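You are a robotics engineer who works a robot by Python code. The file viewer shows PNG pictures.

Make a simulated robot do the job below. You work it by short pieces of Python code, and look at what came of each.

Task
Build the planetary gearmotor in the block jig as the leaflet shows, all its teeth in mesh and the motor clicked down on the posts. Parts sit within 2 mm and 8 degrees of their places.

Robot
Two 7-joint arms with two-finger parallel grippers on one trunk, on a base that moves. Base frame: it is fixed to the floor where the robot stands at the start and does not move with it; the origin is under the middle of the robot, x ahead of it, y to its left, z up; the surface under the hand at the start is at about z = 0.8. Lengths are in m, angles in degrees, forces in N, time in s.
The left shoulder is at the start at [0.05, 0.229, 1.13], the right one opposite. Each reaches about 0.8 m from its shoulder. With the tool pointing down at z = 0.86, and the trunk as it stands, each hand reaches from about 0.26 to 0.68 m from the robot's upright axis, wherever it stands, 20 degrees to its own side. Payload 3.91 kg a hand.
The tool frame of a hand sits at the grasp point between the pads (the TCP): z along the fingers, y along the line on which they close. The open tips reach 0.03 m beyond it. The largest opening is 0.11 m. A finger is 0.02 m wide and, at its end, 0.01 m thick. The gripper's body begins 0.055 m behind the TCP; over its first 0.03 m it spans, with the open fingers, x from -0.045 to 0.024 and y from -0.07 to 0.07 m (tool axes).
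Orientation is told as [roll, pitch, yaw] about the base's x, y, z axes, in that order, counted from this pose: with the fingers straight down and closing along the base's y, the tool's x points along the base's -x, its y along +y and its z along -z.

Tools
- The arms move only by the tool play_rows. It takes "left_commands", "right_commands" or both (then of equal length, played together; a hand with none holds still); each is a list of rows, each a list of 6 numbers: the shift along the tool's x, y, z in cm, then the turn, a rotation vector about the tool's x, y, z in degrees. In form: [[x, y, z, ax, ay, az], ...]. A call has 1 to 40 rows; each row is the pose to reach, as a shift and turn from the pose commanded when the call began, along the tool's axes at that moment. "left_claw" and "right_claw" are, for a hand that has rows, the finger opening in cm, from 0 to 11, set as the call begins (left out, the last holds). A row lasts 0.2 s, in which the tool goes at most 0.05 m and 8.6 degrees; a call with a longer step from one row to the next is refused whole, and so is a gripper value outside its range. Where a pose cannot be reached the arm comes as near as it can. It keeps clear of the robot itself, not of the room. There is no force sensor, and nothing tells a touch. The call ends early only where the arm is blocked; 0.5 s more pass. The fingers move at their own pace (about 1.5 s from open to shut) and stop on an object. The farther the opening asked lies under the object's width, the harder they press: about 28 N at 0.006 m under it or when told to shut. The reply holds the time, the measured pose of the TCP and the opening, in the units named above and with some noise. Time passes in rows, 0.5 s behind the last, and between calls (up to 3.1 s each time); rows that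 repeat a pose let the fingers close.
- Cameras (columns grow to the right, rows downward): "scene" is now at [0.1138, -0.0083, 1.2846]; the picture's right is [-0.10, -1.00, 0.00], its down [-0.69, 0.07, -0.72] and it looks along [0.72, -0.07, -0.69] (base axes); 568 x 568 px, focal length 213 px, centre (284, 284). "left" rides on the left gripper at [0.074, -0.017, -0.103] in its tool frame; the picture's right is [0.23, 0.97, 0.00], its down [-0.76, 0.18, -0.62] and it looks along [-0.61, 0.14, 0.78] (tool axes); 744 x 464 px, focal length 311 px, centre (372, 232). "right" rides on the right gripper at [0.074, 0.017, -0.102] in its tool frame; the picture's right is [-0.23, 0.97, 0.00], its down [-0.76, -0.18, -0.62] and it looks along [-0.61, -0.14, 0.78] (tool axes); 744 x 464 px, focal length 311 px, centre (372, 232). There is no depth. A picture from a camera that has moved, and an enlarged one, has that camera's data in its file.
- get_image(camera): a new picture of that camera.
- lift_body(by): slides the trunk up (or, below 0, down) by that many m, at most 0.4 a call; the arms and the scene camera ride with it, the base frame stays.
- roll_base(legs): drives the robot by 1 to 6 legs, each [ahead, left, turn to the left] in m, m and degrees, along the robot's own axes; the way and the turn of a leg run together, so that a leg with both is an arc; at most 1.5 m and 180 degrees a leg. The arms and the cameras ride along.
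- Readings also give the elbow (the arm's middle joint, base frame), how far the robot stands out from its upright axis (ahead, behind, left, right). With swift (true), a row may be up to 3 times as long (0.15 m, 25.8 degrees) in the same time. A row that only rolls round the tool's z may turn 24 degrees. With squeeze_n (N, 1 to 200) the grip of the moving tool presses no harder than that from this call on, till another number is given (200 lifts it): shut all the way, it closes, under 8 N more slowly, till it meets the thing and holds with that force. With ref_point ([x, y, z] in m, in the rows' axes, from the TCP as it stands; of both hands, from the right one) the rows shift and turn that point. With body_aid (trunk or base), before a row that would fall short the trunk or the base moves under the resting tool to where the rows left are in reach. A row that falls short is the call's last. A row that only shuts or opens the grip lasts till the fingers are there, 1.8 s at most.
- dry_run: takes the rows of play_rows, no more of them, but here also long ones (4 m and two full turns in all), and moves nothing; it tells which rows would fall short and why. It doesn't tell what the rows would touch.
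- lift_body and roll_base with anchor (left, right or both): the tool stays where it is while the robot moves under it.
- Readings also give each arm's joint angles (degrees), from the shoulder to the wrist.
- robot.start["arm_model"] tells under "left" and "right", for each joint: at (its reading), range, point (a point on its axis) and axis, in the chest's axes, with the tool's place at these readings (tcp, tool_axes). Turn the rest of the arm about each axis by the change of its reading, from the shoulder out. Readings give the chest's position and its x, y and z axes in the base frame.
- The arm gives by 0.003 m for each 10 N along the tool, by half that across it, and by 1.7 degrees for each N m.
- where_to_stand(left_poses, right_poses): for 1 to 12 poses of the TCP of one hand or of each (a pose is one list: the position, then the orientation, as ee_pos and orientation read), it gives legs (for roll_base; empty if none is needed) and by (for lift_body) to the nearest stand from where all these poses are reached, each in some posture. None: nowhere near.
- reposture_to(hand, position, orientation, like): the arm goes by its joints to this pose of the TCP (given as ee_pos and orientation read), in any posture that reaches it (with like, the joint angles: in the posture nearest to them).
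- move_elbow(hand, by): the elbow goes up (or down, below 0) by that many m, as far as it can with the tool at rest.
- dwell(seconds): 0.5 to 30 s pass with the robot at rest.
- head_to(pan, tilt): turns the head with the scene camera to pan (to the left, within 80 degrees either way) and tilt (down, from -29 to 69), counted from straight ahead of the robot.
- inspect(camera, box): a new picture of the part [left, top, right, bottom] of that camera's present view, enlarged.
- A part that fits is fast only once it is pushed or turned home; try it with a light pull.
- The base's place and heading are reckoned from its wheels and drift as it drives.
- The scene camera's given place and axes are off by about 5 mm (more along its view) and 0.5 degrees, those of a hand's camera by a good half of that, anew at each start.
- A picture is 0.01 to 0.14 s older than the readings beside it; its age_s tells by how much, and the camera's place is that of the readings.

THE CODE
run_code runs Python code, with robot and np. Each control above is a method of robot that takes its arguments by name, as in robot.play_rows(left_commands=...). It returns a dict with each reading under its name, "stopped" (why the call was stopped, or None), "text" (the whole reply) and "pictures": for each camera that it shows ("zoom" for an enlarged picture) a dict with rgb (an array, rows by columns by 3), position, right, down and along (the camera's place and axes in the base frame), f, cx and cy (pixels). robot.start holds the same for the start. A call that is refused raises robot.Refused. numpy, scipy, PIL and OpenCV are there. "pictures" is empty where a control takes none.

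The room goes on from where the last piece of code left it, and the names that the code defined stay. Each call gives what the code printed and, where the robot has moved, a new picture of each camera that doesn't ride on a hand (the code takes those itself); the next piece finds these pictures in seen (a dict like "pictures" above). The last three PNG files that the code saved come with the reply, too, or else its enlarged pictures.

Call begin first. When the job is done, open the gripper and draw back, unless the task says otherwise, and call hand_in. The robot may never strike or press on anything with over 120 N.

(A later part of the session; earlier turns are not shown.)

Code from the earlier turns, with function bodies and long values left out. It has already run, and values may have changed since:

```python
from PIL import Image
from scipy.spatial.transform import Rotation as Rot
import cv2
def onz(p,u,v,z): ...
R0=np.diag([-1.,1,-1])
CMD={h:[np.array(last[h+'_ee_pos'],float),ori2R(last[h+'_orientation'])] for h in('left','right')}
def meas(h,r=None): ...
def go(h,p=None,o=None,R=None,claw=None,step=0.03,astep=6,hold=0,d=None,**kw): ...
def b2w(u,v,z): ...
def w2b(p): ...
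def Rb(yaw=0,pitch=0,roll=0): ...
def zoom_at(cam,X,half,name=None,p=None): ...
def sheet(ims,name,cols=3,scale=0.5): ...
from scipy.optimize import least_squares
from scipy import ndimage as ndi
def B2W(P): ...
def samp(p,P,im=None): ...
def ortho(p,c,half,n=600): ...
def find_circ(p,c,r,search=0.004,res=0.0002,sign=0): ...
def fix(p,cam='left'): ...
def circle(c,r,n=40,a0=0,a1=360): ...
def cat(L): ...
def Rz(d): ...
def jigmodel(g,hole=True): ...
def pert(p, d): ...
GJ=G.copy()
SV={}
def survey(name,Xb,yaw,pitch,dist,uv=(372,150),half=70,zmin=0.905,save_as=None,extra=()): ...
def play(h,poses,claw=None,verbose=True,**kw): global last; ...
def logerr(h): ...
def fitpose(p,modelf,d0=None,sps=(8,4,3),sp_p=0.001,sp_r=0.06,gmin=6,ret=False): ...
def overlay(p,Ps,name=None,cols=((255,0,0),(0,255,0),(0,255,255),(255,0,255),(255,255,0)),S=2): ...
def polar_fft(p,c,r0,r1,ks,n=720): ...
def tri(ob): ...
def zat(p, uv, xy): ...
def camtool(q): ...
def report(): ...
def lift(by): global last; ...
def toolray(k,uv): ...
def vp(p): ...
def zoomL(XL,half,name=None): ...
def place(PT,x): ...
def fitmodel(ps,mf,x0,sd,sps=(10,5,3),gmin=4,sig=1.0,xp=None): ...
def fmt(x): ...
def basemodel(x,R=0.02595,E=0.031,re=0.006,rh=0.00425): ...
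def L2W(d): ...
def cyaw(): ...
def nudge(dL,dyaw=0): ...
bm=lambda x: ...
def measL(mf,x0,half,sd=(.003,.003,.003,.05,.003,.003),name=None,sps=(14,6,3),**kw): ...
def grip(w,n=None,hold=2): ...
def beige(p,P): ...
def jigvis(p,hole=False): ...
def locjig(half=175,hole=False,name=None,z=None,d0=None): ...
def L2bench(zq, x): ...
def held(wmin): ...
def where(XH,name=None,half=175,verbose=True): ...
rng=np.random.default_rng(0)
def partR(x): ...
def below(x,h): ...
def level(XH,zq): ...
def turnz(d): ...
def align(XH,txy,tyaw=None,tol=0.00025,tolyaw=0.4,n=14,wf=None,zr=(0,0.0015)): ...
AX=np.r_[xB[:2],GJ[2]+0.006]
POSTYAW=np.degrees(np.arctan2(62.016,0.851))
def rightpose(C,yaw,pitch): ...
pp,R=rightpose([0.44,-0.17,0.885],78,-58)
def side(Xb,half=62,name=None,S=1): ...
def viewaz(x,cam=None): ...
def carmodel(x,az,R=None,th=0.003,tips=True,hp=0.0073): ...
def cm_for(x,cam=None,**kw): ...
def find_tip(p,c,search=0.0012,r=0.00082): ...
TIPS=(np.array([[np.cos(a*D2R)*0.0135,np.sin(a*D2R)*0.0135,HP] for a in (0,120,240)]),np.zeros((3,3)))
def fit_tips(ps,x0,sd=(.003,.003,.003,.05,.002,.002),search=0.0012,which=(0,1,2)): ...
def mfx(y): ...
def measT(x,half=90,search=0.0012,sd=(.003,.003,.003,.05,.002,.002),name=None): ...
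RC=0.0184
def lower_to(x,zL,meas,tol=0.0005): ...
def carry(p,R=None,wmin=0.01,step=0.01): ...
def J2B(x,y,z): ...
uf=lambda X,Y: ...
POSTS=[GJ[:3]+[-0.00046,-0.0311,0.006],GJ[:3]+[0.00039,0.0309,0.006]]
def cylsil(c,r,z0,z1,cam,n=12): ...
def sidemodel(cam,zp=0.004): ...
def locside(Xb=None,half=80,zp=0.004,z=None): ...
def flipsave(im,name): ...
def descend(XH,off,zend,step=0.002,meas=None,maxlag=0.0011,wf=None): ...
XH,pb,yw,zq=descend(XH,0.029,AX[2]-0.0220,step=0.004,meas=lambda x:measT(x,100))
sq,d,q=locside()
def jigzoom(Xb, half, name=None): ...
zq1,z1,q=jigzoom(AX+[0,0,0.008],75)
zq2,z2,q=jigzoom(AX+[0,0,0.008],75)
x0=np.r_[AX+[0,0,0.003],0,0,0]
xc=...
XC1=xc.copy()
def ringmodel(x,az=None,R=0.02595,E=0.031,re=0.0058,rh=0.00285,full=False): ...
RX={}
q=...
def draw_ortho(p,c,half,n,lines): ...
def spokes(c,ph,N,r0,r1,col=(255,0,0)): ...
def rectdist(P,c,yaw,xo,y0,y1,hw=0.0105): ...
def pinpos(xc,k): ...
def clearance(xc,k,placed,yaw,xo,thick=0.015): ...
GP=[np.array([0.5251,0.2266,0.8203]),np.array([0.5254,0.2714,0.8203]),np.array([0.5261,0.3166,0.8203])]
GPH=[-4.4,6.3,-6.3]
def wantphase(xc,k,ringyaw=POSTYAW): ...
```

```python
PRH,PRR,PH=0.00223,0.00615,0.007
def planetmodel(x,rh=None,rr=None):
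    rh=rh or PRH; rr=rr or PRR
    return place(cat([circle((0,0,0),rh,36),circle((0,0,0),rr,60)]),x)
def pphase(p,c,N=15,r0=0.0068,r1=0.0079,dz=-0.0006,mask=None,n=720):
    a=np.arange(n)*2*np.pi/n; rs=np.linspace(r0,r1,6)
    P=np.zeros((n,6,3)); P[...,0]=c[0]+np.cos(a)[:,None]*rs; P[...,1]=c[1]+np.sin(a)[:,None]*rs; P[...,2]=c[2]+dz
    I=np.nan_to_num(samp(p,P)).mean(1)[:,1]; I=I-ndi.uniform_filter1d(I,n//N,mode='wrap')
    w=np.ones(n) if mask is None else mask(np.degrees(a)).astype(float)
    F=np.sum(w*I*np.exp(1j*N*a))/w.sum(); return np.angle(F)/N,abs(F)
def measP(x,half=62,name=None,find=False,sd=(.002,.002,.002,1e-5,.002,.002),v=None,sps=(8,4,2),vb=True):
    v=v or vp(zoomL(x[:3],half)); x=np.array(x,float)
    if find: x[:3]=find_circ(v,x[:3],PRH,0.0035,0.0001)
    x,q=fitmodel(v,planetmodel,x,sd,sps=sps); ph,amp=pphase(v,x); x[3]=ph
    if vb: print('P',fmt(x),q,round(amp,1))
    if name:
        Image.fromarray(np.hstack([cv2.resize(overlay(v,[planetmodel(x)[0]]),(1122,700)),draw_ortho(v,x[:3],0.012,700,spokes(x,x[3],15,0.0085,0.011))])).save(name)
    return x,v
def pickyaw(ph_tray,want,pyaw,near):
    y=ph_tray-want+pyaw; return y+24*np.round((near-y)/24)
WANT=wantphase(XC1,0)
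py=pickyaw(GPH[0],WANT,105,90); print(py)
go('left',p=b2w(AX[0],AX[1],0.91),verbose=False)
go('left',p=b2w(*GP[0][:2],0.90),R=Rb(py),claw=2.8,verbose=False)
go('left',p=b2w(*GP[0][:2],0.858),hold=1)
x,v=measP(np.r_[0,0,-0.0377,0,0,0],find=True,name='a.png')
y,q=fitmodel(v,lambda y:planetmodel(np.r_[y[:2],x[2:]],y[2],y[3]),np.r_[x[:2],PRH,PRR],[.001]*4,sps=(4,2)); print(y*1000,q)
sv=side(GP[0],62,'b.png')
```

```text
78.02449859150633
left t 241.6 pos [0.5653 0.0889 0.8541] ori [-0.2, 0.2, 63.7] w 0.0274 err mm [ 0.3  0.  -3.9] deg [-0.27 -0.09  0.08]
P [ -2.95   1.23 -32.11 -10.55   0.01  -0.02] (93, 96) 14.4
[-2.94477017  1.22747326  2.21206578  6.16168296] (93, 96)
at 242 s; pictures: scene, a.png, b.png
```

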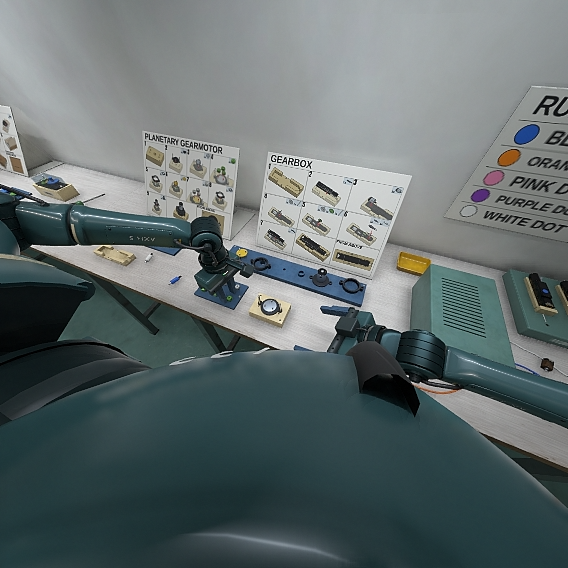

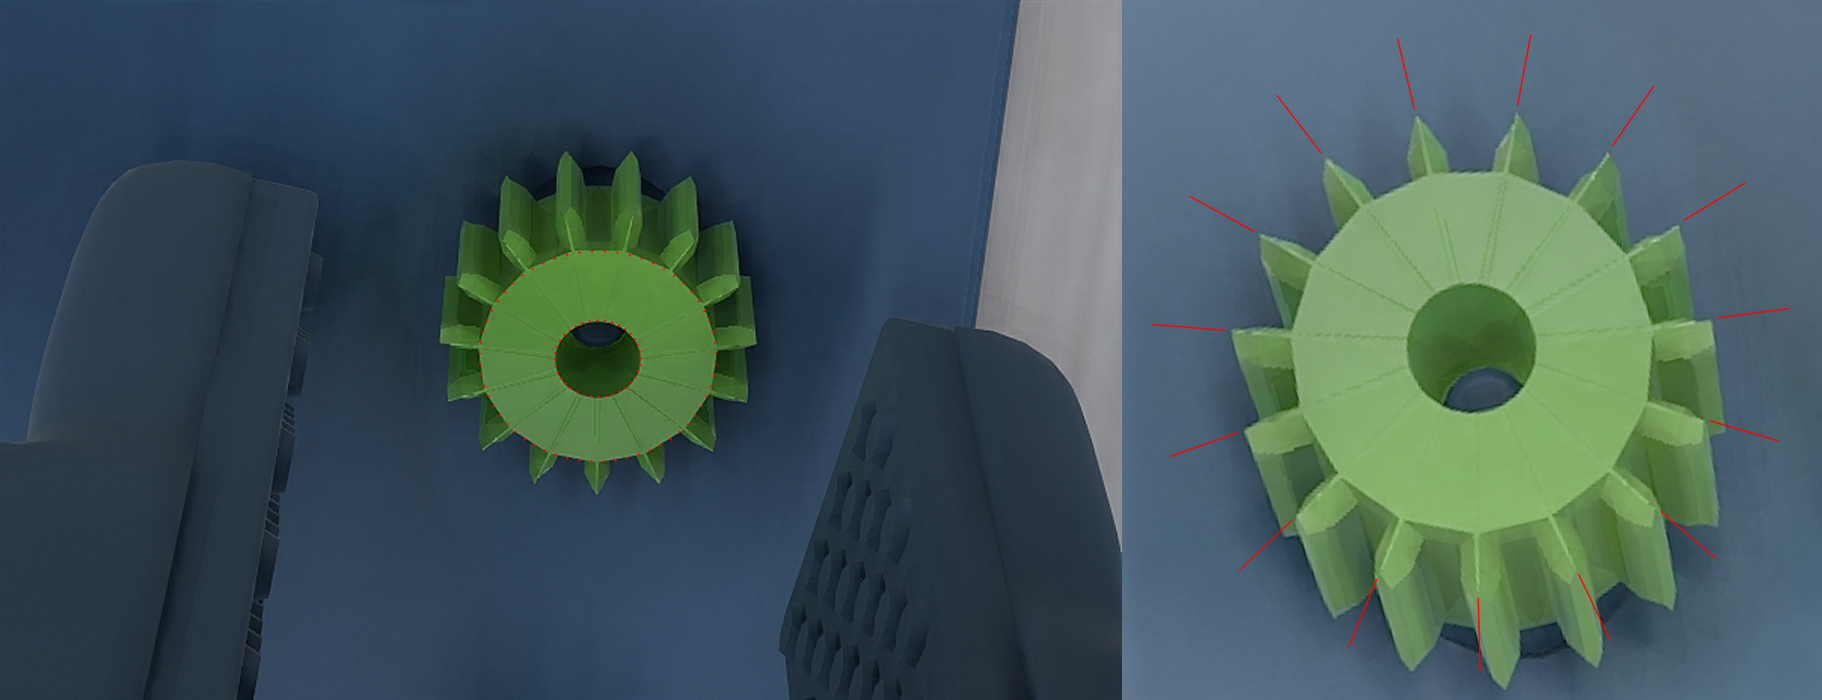

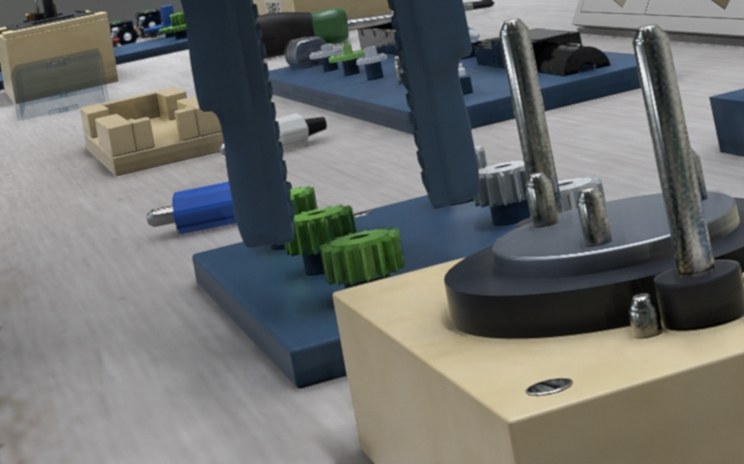

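```python
def sync(h='left',thr=0.0014):
    e=meas(h)[0]-CMD[h][0]
    for i in range(3):
        if abs(e[i])>thr: CMD[h][0][i]+=e[i]*0.75
PRH,PRR,PH=0.00221,0.00616,0.0077
def centre(x,meas,tx=0,toly=0.0003,tolx=0.0008,n=8):
    est=[]; z0=CMD['left'][0][2]
    for i in range(n):
        if abs(x[1])<toly and abs(x[0]-tx)<tolx: break
        est.append(CMD['left'][0]+L2W([x[0]-tx,x[1],0])); tg=np.mean(est[-4:],0); tg[2]=z0+(rng.uniform(-0.0003,0.001) if i else 0)
        dz=tg[2]-CMD['left'][0][2]; go('left',p=tg,verbose=False)
        x=x.copy(); x[:3]=[tx,0,x[2]-dz]; x,v=meas(x)
    return x
sync(); sync('right')
mP=lambda x:measP(x,find=True)
x=centre(x,mP)
x=lower_to(x,-0.024,mP)
side(GP[0],62,'b.png')
grip(2.1); grip(0,12,hold=4); x,v=measP(x)
lift(0.012); held(0.012); x,v=measP(x,name='a.png')
```

```text
P [ -0.26  -0.78 -32.88 -10.51   0.02  -0.02] (93, 96) 13.3
P [ -0.09   0.55 -33.06 -10.68   0.02  -0.02] (94, 96) 14.5
P [ -0.1    0.72 -33.16 -10.62   0.03  -0.02] (92, 96) 13.6
P [ -0.36  -0.62 -33.95 -10.6    0.04  -0.02] (96, 96) 14.4
P [  0.02  -0.26 -33.65 -10.62   0.04  -0.02] (94, 96) 14.0
P [  0.01  -0.25 -24.4  -10.65   0.05  -0.02] (92, 96) 14.3
width 0.0206 t 245.9
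width 0.0157 t 247.5
P [  0.08  -0.22 -24.34 -10.36   0.04  -0.02] (92, 96) 9.6
P [  0.15  -0.21 -24.45 -10.12   0.05  -0.02] (88, 96) 5.5
at 248 s; pictures: scene, b.png, a.png
```

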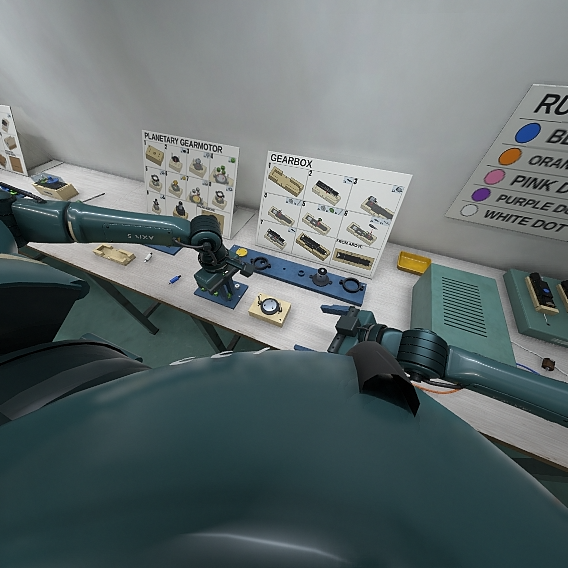

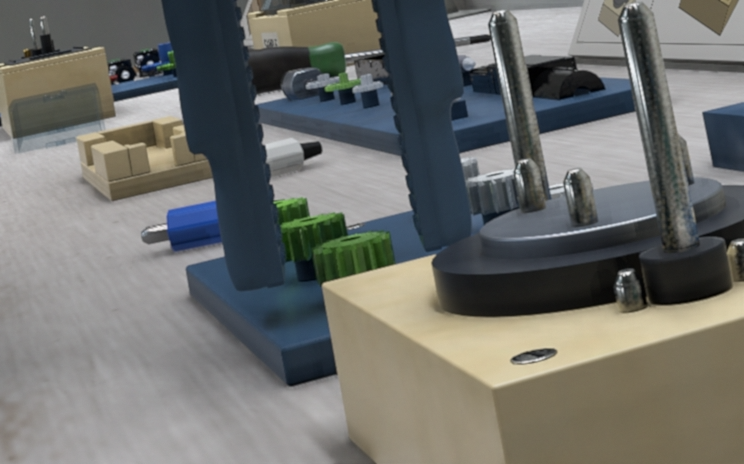

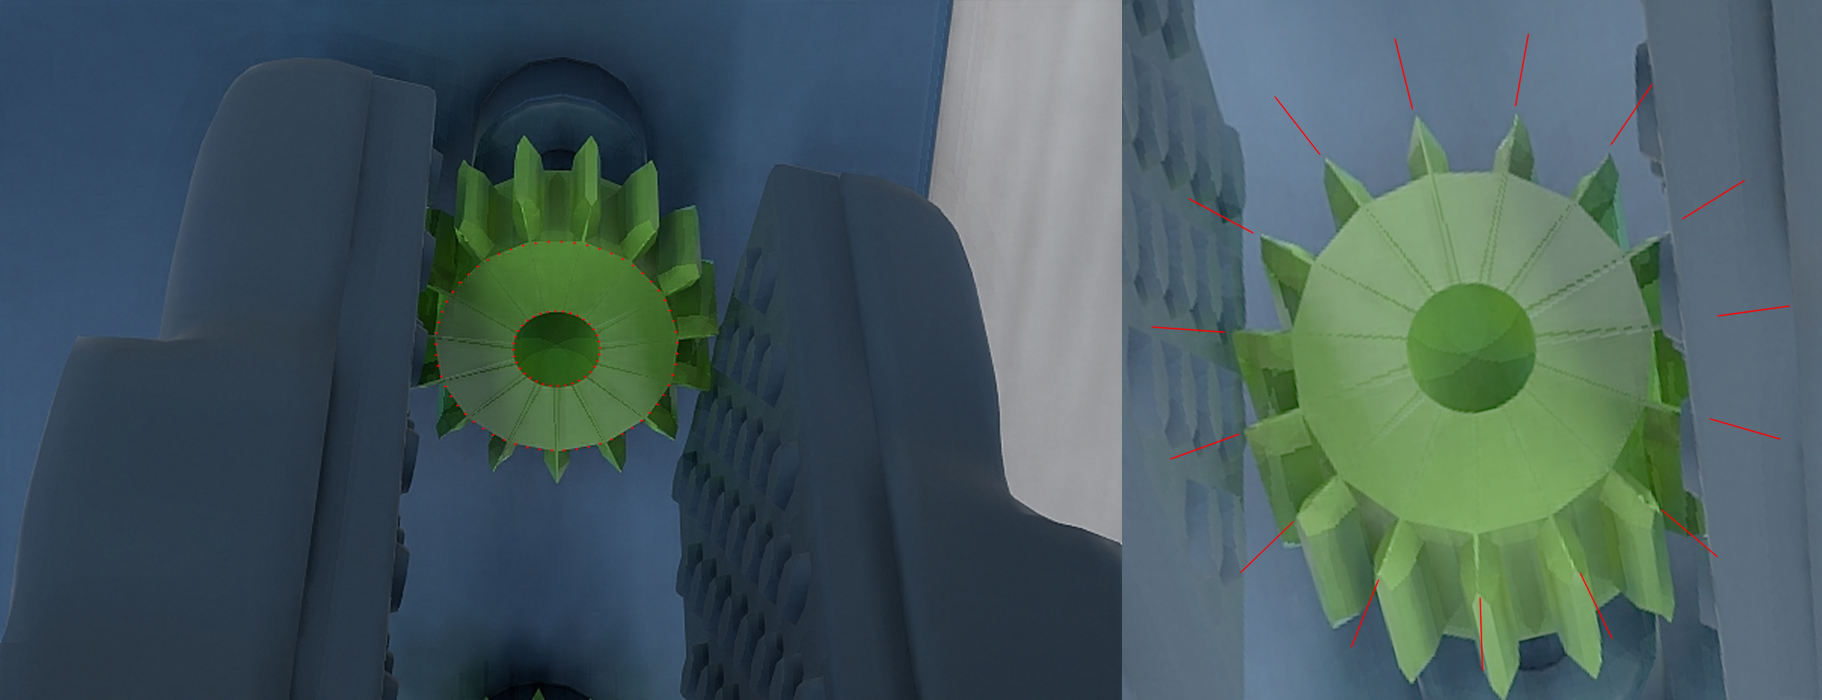

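```python
XH=x.copy()
def tcp_for(XH,Pb,yaw):
    R=Rb(yaw); return B2W(Pb)-R@(R0@XH[:3])
def to_pin(XH,xc,k,yaw0,want):
    yaw=want-np.degrees(XH[3]); yaw+=24*np.round((yaw0-yaw)/24); pin=pinpos(xc,k); print('place yaw',round(yaw,1))
    sync(); p=CMD['left'][0].copy(); p[2]=0.905; carry(p)
    t=tcp_for(XH,pin+[0,0,PH+0.0035],yaw); carry(np.r_[t[:2],0.905],Rb(yaw),step=0.015)
    sync(); carry(t); return yaw,pin
yaw,pin=to_pin(XH,XC1,1,105,WANT)
XH,v=measP(XH); pb,yw,zq=where(XH,'a.png'); print('to pin',((pb-pin)*1000).round(2))
def sideplanet(pb,pin,name='b.png'):
    sq,d,q=locside(zp=0.018); z=pert(side(pin,62),d)
    flipsave(overlay(z,[B2W(cat([circle(pb,PRR,30),circle(pb,PRH,12),circle(pb-[0,0,PH],0.0084,20,160,340)])[0]),B2W(np.array([pin]))]),name); return z
sz=sideplanet(pb,pin)
```

```text
place yaw 104.7
P [  0.09  -0.19 -24.36   0.5    0.05  -0.02] (79, 96) 3.2
part-jig mm [-7.16 12.39 28.94] yaw 105.2 tilt [-0.13 -0.13] (105, 137)
to pin [-0.89  0.62 11.9 ]
at 253 s; pictures: scene, a.png, b.png
```

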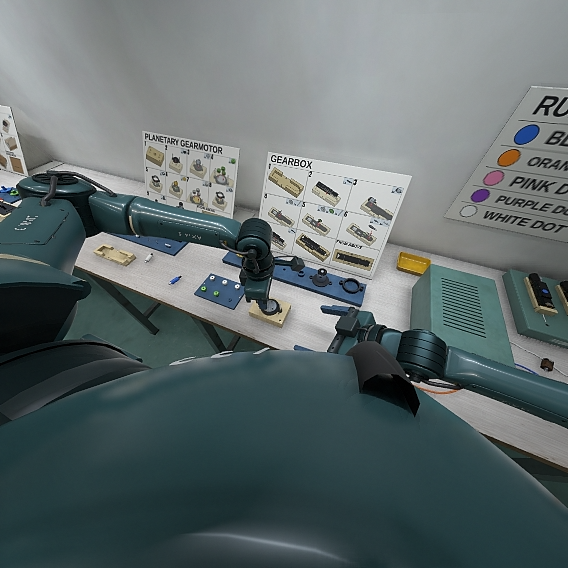

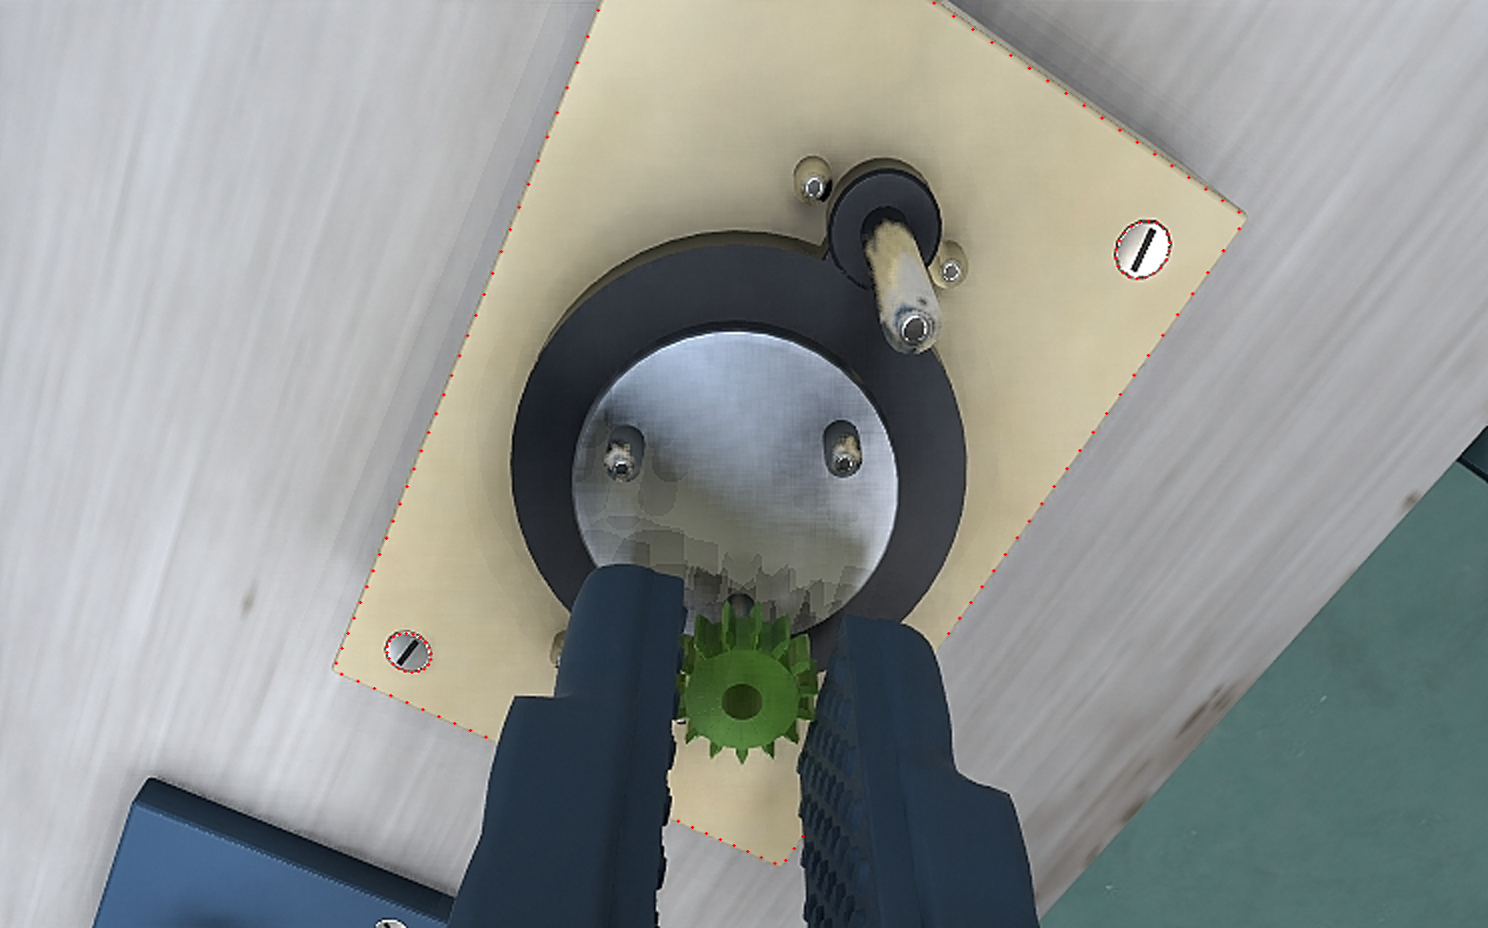

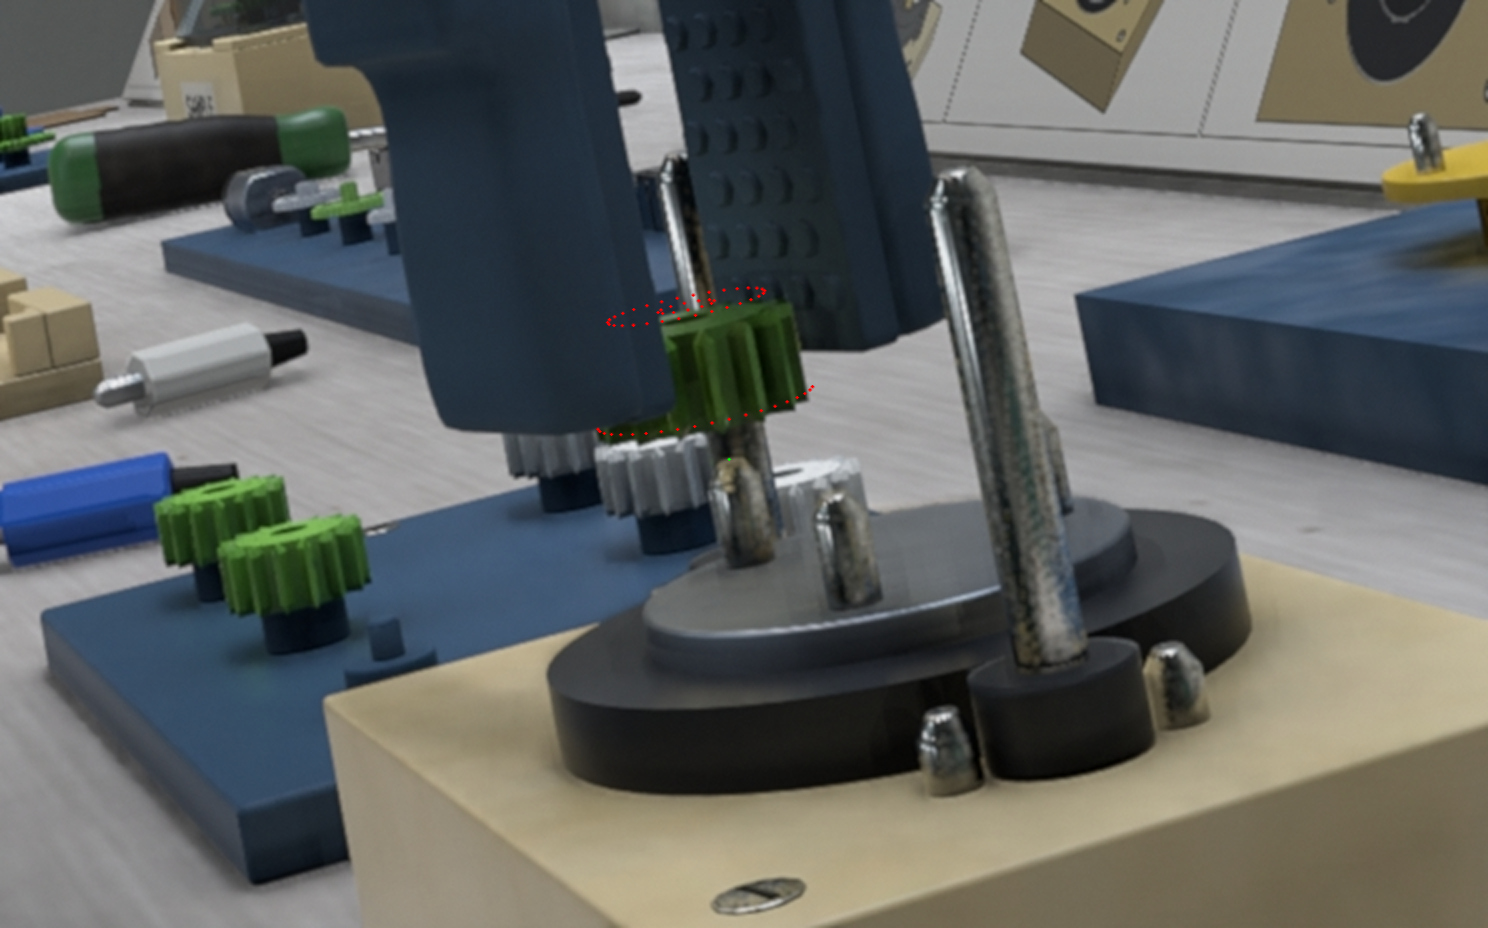

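```python
PRH,PRR,PH=0.002225,0.00620,0.0075
CHAN=np.array([-0.5,1,-0.5])
def pphase(p,c,N=15,r0=0.0067,r1=0.0077,dz=-0.0006,n=720,halfw=60,chan=None):
    a=np.arange(n)*2*np.pi/n; rs=np.linspace(r0,r1,6)
    P=np.zeros((n,6,3)); P[...,0]=c[0]+np.cos(a)[:,None]*rs; P[...,1]=c[1]+np.sin(a)[:,None]*rs; P[...,2]=c[2]+dz
    I=np.nan_to_num(samp(p,P)).mean(1)@(CHAN if chan is None else chan); I=I-ndi.uniform_filter1d(I,n//N,mode='wrap')
    o=w2b(p['position']); az=np.arctan2(c[1]-o[1],c[0]-o[0]); da=np.degrees((a-az+np.pi)%(2*np.pi)-np.pi)
    w=np.where(np.abs(da)<halfw,np.cos(da/halfw*np.pi/2)**2,0)
    F=np.sum(w*I*np.exp(1j*N*a))/w.sum(); return np.angle(F)/N,abs(F)
XH,v=measP(XH+[0.0004,0,-0.0008,0,0,0],name='a.png')
lift(-0.002)
pb,yw,zq=align(XH,pin,None,tol=0.00027,zr=(-0.0004,0.001)); print('to pin',((pb-pin)*1000).round(2),(yw+12)%24-12)
sz=sideplanet(pb,pin)
```

```text
P [  0.65  -0.08 -25.29 -10.87   0.04  -0.03] (78, 96) 10.3
part-jig mm [-7.3  13.27 25.61] yaw 93.88 tilt [-0.13 -0.02] (103, 137)
part-jig mm [-6.57 11.13 25.62] yaw 93.81 tilt [-0.25 -0.15] (104, 138)
part-jig mm [-6.62 11.17 25.58] yaw 93.83 tilt [-0.26 -0.13] (109, 139)
part-jig mm [-5.69 11.52 26.51] yaw 93.84 tilt [-0.14 -0.06] (103, 136)
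part-jig mm [-5.63 11.59 27.57] yaw 93.87 tilt [-0.31 -0.08] (106, 138)
part-jig mm [-6.41 11.4  26.73] yaw 93.91 tilt [-0.13 -0.06] (107, 139)
part-jig mm [-6.07 12.57 26.55] yaw 93.88 tilt [-0.12 -0.05] (102, 136)
part-jig mm [-5.93 12.6  26.62] yaw 93.9 tilt [-0.13 -0.05] (102, 136)
part-jig mm [-6.46 11.32 26.05] yaw 93.9 tilt [-0.18 -0.  ] (106, 138)
part-jig mm [-6.43 11.32 25.65] yaw 93.89 tilt [-0.18 -0.01] (103, 138)
part-jig mm [-6.77 12.2  26.49] yaw 93.85 tilt [-0.15 -0.01] (107, 137)
part-jig mm [-6.78 12.26 26.65] yaw 93.85 tilt [-0.13 -0.02] (105, 137)
part-jig mm [-6.41 11.32 25.82] yaw 93.87 tilt [-0.2  -0.03] (110, 139)
part-jig mm [-6.64 12.21 25.63] yaw 93.88 tilt [-0.22 -0.05] (101, 137)
not within tol
to pin [-0.37  0.44  8.59] -2.117027252446377
at 259 s; pictures: scene, a.png, b.png
```

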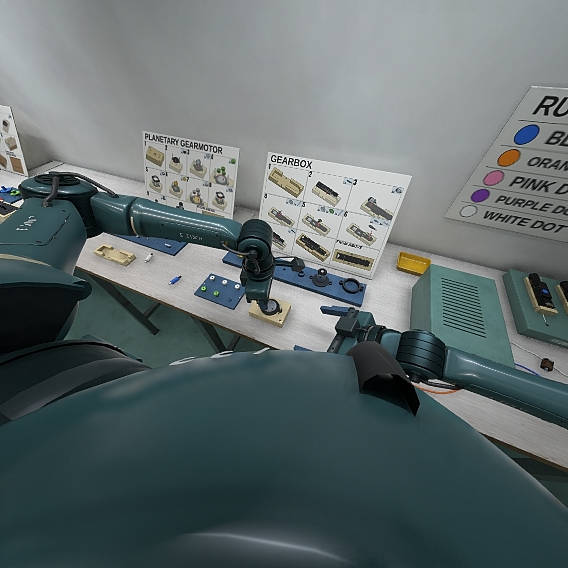

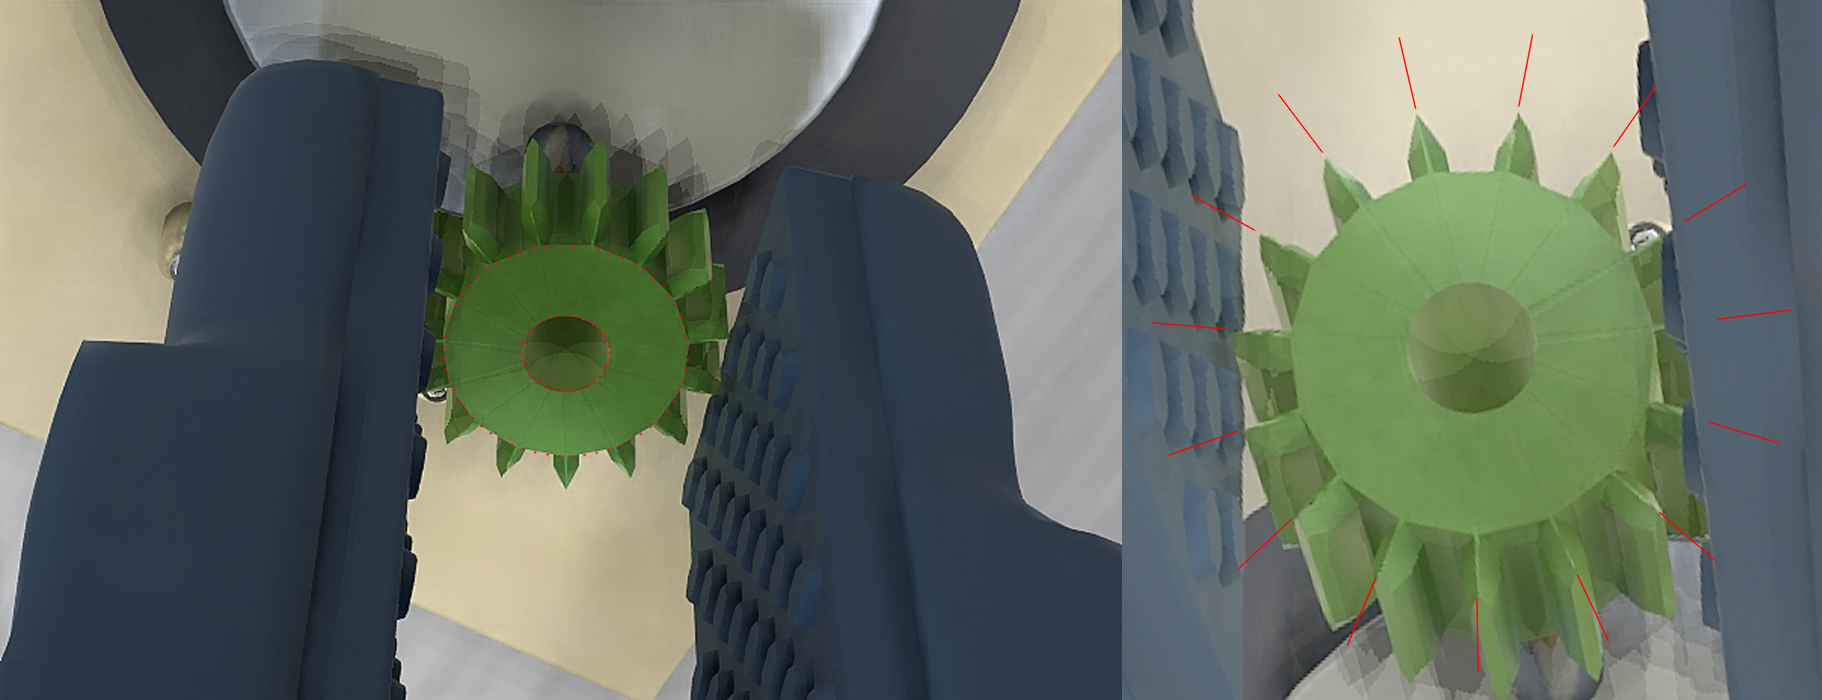

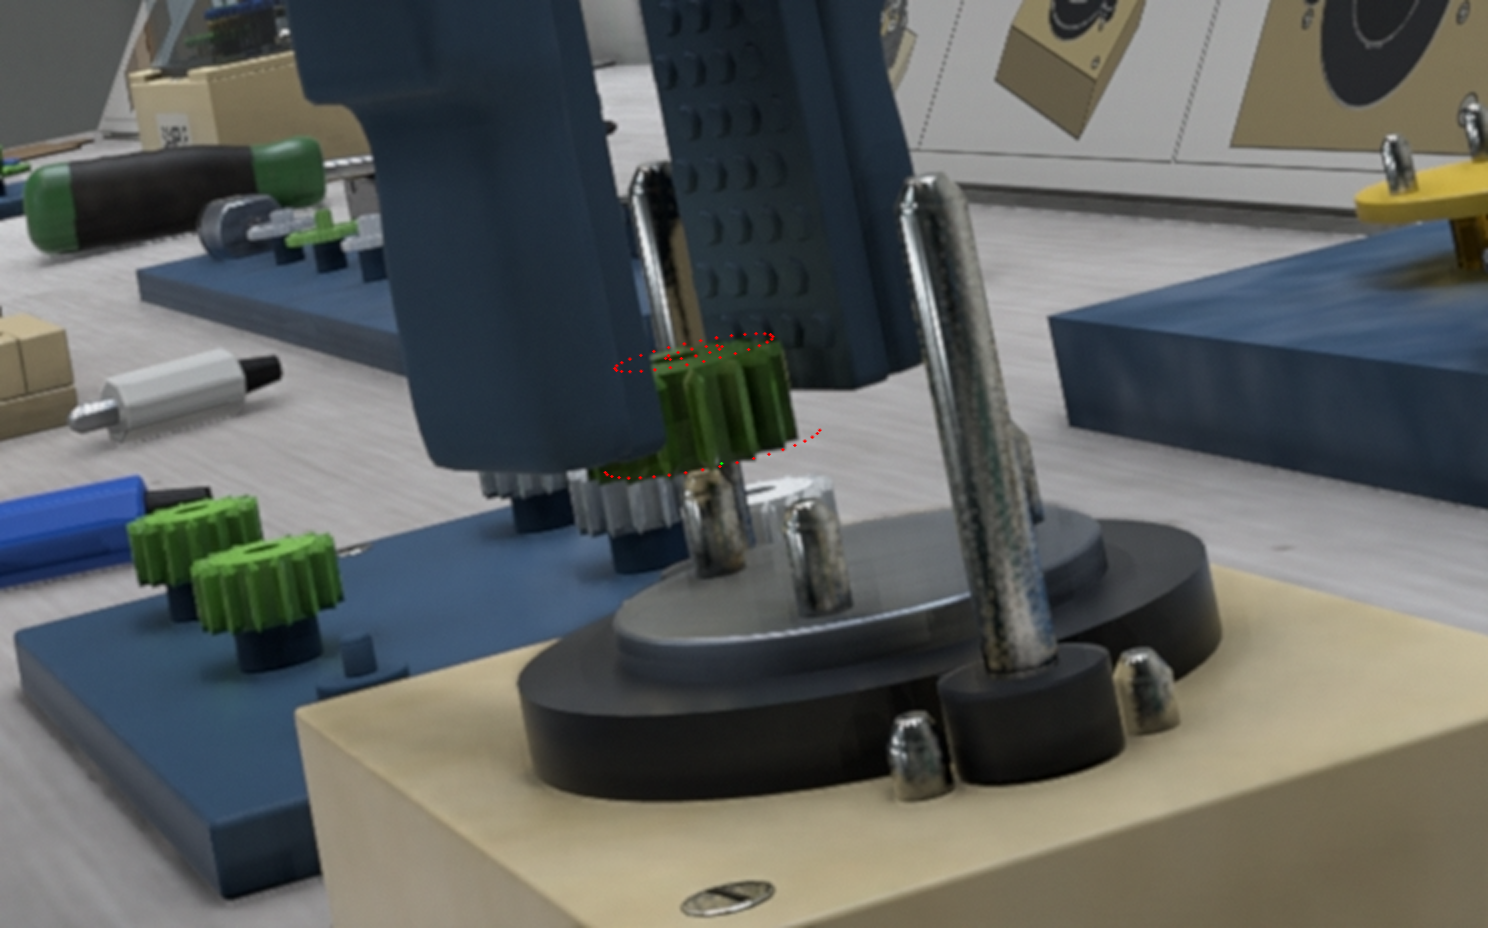

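```python
def where(XH,name=None,half=175,verbose=False):
    zq,d,q=locjig(half,name=name); pb,yw,tl=L2bench(zq,XH)
    if verbose or q[0]<50: print('part-jig mm',((pb-GJ[:3])*1000).round(2),'yaw',round(yw,2),'tilt',tl.round(2),q)
    return pb,yw,zq
def align(XH,txy,tyaw=None,tol=0.00022,tolyaw=0.4,n=24,wf=None,zr=(-0.0004,0.0012),dith=0.18):
    wf=wf or where; est=[]; z0=CMD['left'][0][2]; Rn=CMD['left'][1].copy(); off=L2W(XH[:3]); log=[]
    for i in range(n):
        pb,yw,zq=wf(XH); e=np.r_[np.array(txy[:2])-pb[:2],0]; ey=0 if tyaw is None else (tyaw-yw+180)%360-180
        log.append(round(np.linalg.norm(e)*1000,2))
        if np.linalg.norm(e)<tol*(1+max(0,i-6)*0.07) and abs(ey)<tolyaw: break
        if i==n-1: print('not within tol'); break
        est.append(CMD['left'][0]+L2W(XH[:3])+B2W(e))
        if abs(ey)>tolyaw*0.6: Rn=Rz(ey*0.8)@Rn
        R=Rn if i==0 else Rot.from_rotvec(np.radians(np.r_[rng.uniform(-dith,dith,2),0])).as_matrix()@Rn
        tg=np.mean(est[-6:],0)-R@(R0@XH[:3]); tg[2]=z0+(rng.uniform(*zr) if i>0 else 0)
        go('left',p=tg,R=R,verbose=False)
    print('align',log,'left',(-e[:2]*1000).round(2),'yaw',round(yw,2),'z',round((pb[2]-AX[2])*1000,2))
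    return pb,yw,zq
def descend(XH,off,zend,step=0.002,meas=None,maxlag=0.0011,wf=None,ref=None):
    wf=wf or where; ref=AX if ref is None else ref
    pb,yw,zq=wf(below(XH,off)); lag=0
    for i in range(25):
        if pb[2]<=zend+0.0004: break
        by=-max(0.001,min(step,pb[2]-zend)); z0=pb[2]
        lift(by)
        if meas is not None: XH,v=meas(XH)
        pb,yw,zq=wf(below(XH,off)); lag=max(0,lag+(pb[2]-z0-by))
        print('  down',((pb-np.r_[ref[:2],AX[2]])*1000).round(2),round(yw,1),'in hand',fmt(XH))
        if lag>maxlag: print('held up, lag mm',round(lag*1000,2)); break
    return XH,pb,yw,zq
lift(0.001)
pb,yw,zq=align(XH,pin)
mPq=lambda x:measP(x,vb=False)
XH,pb,yw,zq=descend(XH,0,XC1[2]+PH+0.0003,meas=mPq,ref=pin,maxlag=0.0015)
side(pin,62,'b.png'); measP(XH,name='a.png');
```

```text
align [np.float64(0.58), np.float64(0.99), np.float64(0.92), np.float64(0.58), np.float64(0.65), np.float64(0.28), np.float64(0.14)] left [ 0.08 -0.12] yaw 93.91 z 21.47
  down [ 0.11 -0.38 19.39] 93.8 in hand [  0.54  -0.1  -25.11 -10.85   0.05  -0.03]
  down [ 0.2  -0.11 16.99] 94.0 in hand [  0.58  -0.1  -25.17 -10.84   0.05  -0.03]
  down [ 0.18 -0.31 15.22] 94.0 in hand [  0.56  -0.11 -25.15 -10.79   0.06  -0.03]
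  down [ 0.28 -0.36 13.53] 93.9 in hand [  0.53  -0.12 -25.1  -10.79   0.06  -0.03]
  down [-0.45 -0.46 11.26] 94.0 in hand [  0.5   -0.13 -25.06 -10.77   0.07  -0.03]
  down [-0.11 -0.58 10.98] 93.9 in hand [  0.6   -0.1  -25.22 -10.81   0.07  -0.03]
P [  0.6   -0.1  -25.21 -10.81   0.08  -0.03] (85, 96) 11.7
at 266 s; pictures: scene, b.png, a.png
```

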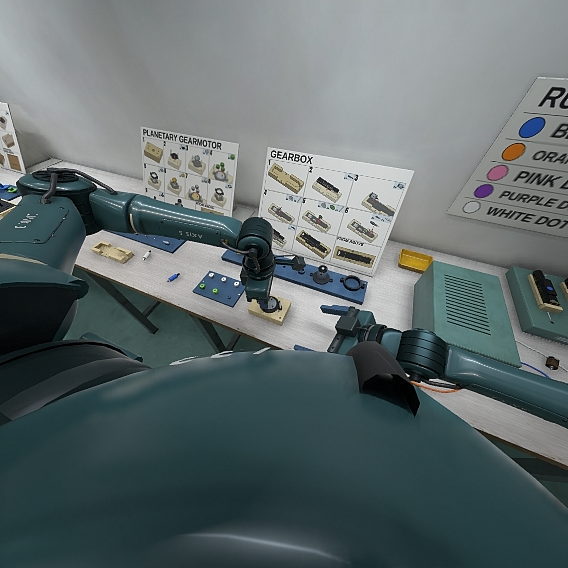

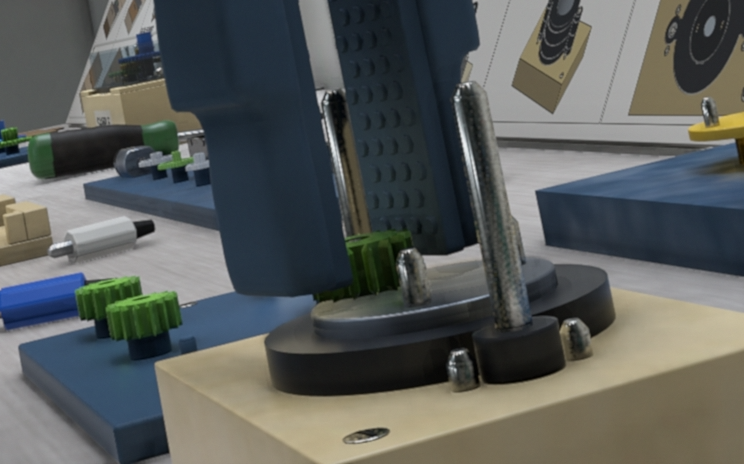

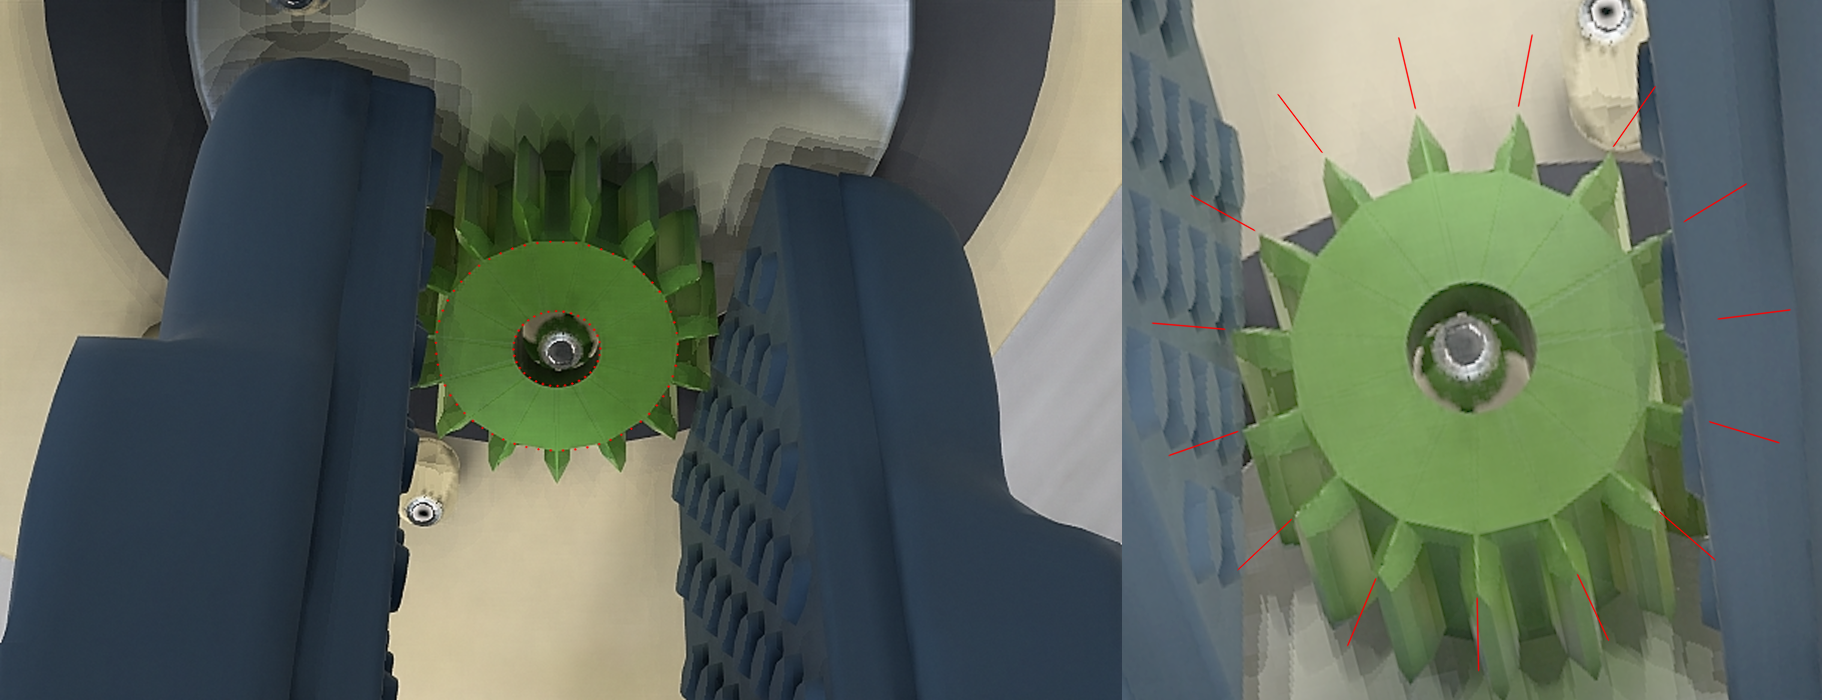

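```python
PH=0.008
RHOME=pp.copy()
def right_home(dz=0):
    sync('right')
    if abs(CMD['right'][0][2]-RHOME[2]-dz)>0.008: go('right',p=RHOME+[0,0,dz],verbose=False)
def release(w,up=0.012,ztop=0.905):
    grip(w,hold=3); lift(up); sync(); p=CMD['left'][0].copy(); p[2]=ztop; go('left',p=p,step=0.012,verbose=False)
def inspect_stack(xc,placed,name='a.png',yaw=None,ph0=None):
    go('left',p=b2w(AX[0],AX[1],0.905),R=Rb(cyaw() if yaw is None else yaw),claw=6,hold=1,verbose=False)
    zq,z,q=jigzoom(np.r_[AX[:2],xc[2]+0.006],70)
    x,e=fit_tips(z,xc,sd=(.0005,.0005,.0002,.05,.003,.003),search=0.0013); print('carrier',fmt(x-np.r_[AX,0,0,0]),e,q)
    lines=[]; out={}
    for k in placed:
        c=pinpos(x,k); c[2]=x[2]+PH
        y,q=fitmodel(z,planetmodel,np.r_[c,0,0,0],(.001,.001,.0003,1e-5,.003,.003),sps=(6,3,2)); ph,amp=pphase(z,y); out[k]=np.degrees(ph)
        print(' planet',k,((y[:3]-c)*1000).round(2),'phase',round(np.degrees(ph),1),'want',round(wantphase(x,k),1),q,round(amp,1)); lines+=spokes(y,ph,15,0.0085,0.0098)
    Image.fromarray(np.hstack([cv2.resize(overlay(z,[place(TIPS,x)[0]]),(1122,700)),draw_ortho(z,np.r_[AX[:2],x[2]+PH],0.027,700,lines)])).save(name)
    return x,out
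def fetch_planet(Pb,ph,want,pyaw,near,tx=0):
    py=pickyaw(ph,want,pyaw,near); sync()
    go('left',p=b2w(*Pb[:2],0.905)-Rb(py)@(R0@[tx,0,0]),R=Rb(py),claw=2.8,verbose=False); sync()
    p=CMD['left'][0].copy(); p[2]=0.858; go('left',p=p,hold=1,verbose=False)
    zL=0.8212-meas('left')[0][2]
    x,v=measP(np.r_[tx,0,zL,0,0,0],find=True)
    err=(np.degrees(x[3])+pyaw-want+12)%24-12
    if abs(err)>1.5: go('left',R=turnz(err),verbose=False); x,v=measP(x,find=True)
    x=centre(x,lambda x:measP(x,find=True,vb=False),tx=tx); print('centred',fmt(x))
    x=lower_to(x,-0.0242,lambda x:measP(x,find=True,vb=False),tol=0.0006); print('lowered',fmt(x))
    grip(2.1); grip(0,12,hold=4); lift(0.012); held(0.012); x,v=measP(x,name='b.png')
    return x
release(2.05); right_home()
XC1,phs=inspect_stack(XC1,[1])
XH=fetch_planet(GP[1],GPH[1],wantphase(XC1,2),75,75)
```

```text
width 0.0209 t 267.1
carrier [ 0.16 -0.17  2.8   0.51 -0.1   0.07] 0.4 (121, 142)
 planet 1 [ 0.27 -0.03  0.14] phase -1.7 want -3.1 (96, 96) 17.7
P [ -1.75   0.8  -35.67  -6.32   0.01   0.  ] (94, 96) 13.1
centred [ -0.33   0.23 -36.24  -6.24   0.01   0.01]
lowered [ -0.22   0.42 -24.54  -6.5    0.02   0.01]
width 0.0208 t 274.8
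width 0.0161 t 276.4
P [ -0.23  -0.12 -24.25  -6.21   0.03   0.02] (91, 96) 10.5
at 277 s; pictures: scene, a.png, b.png
```

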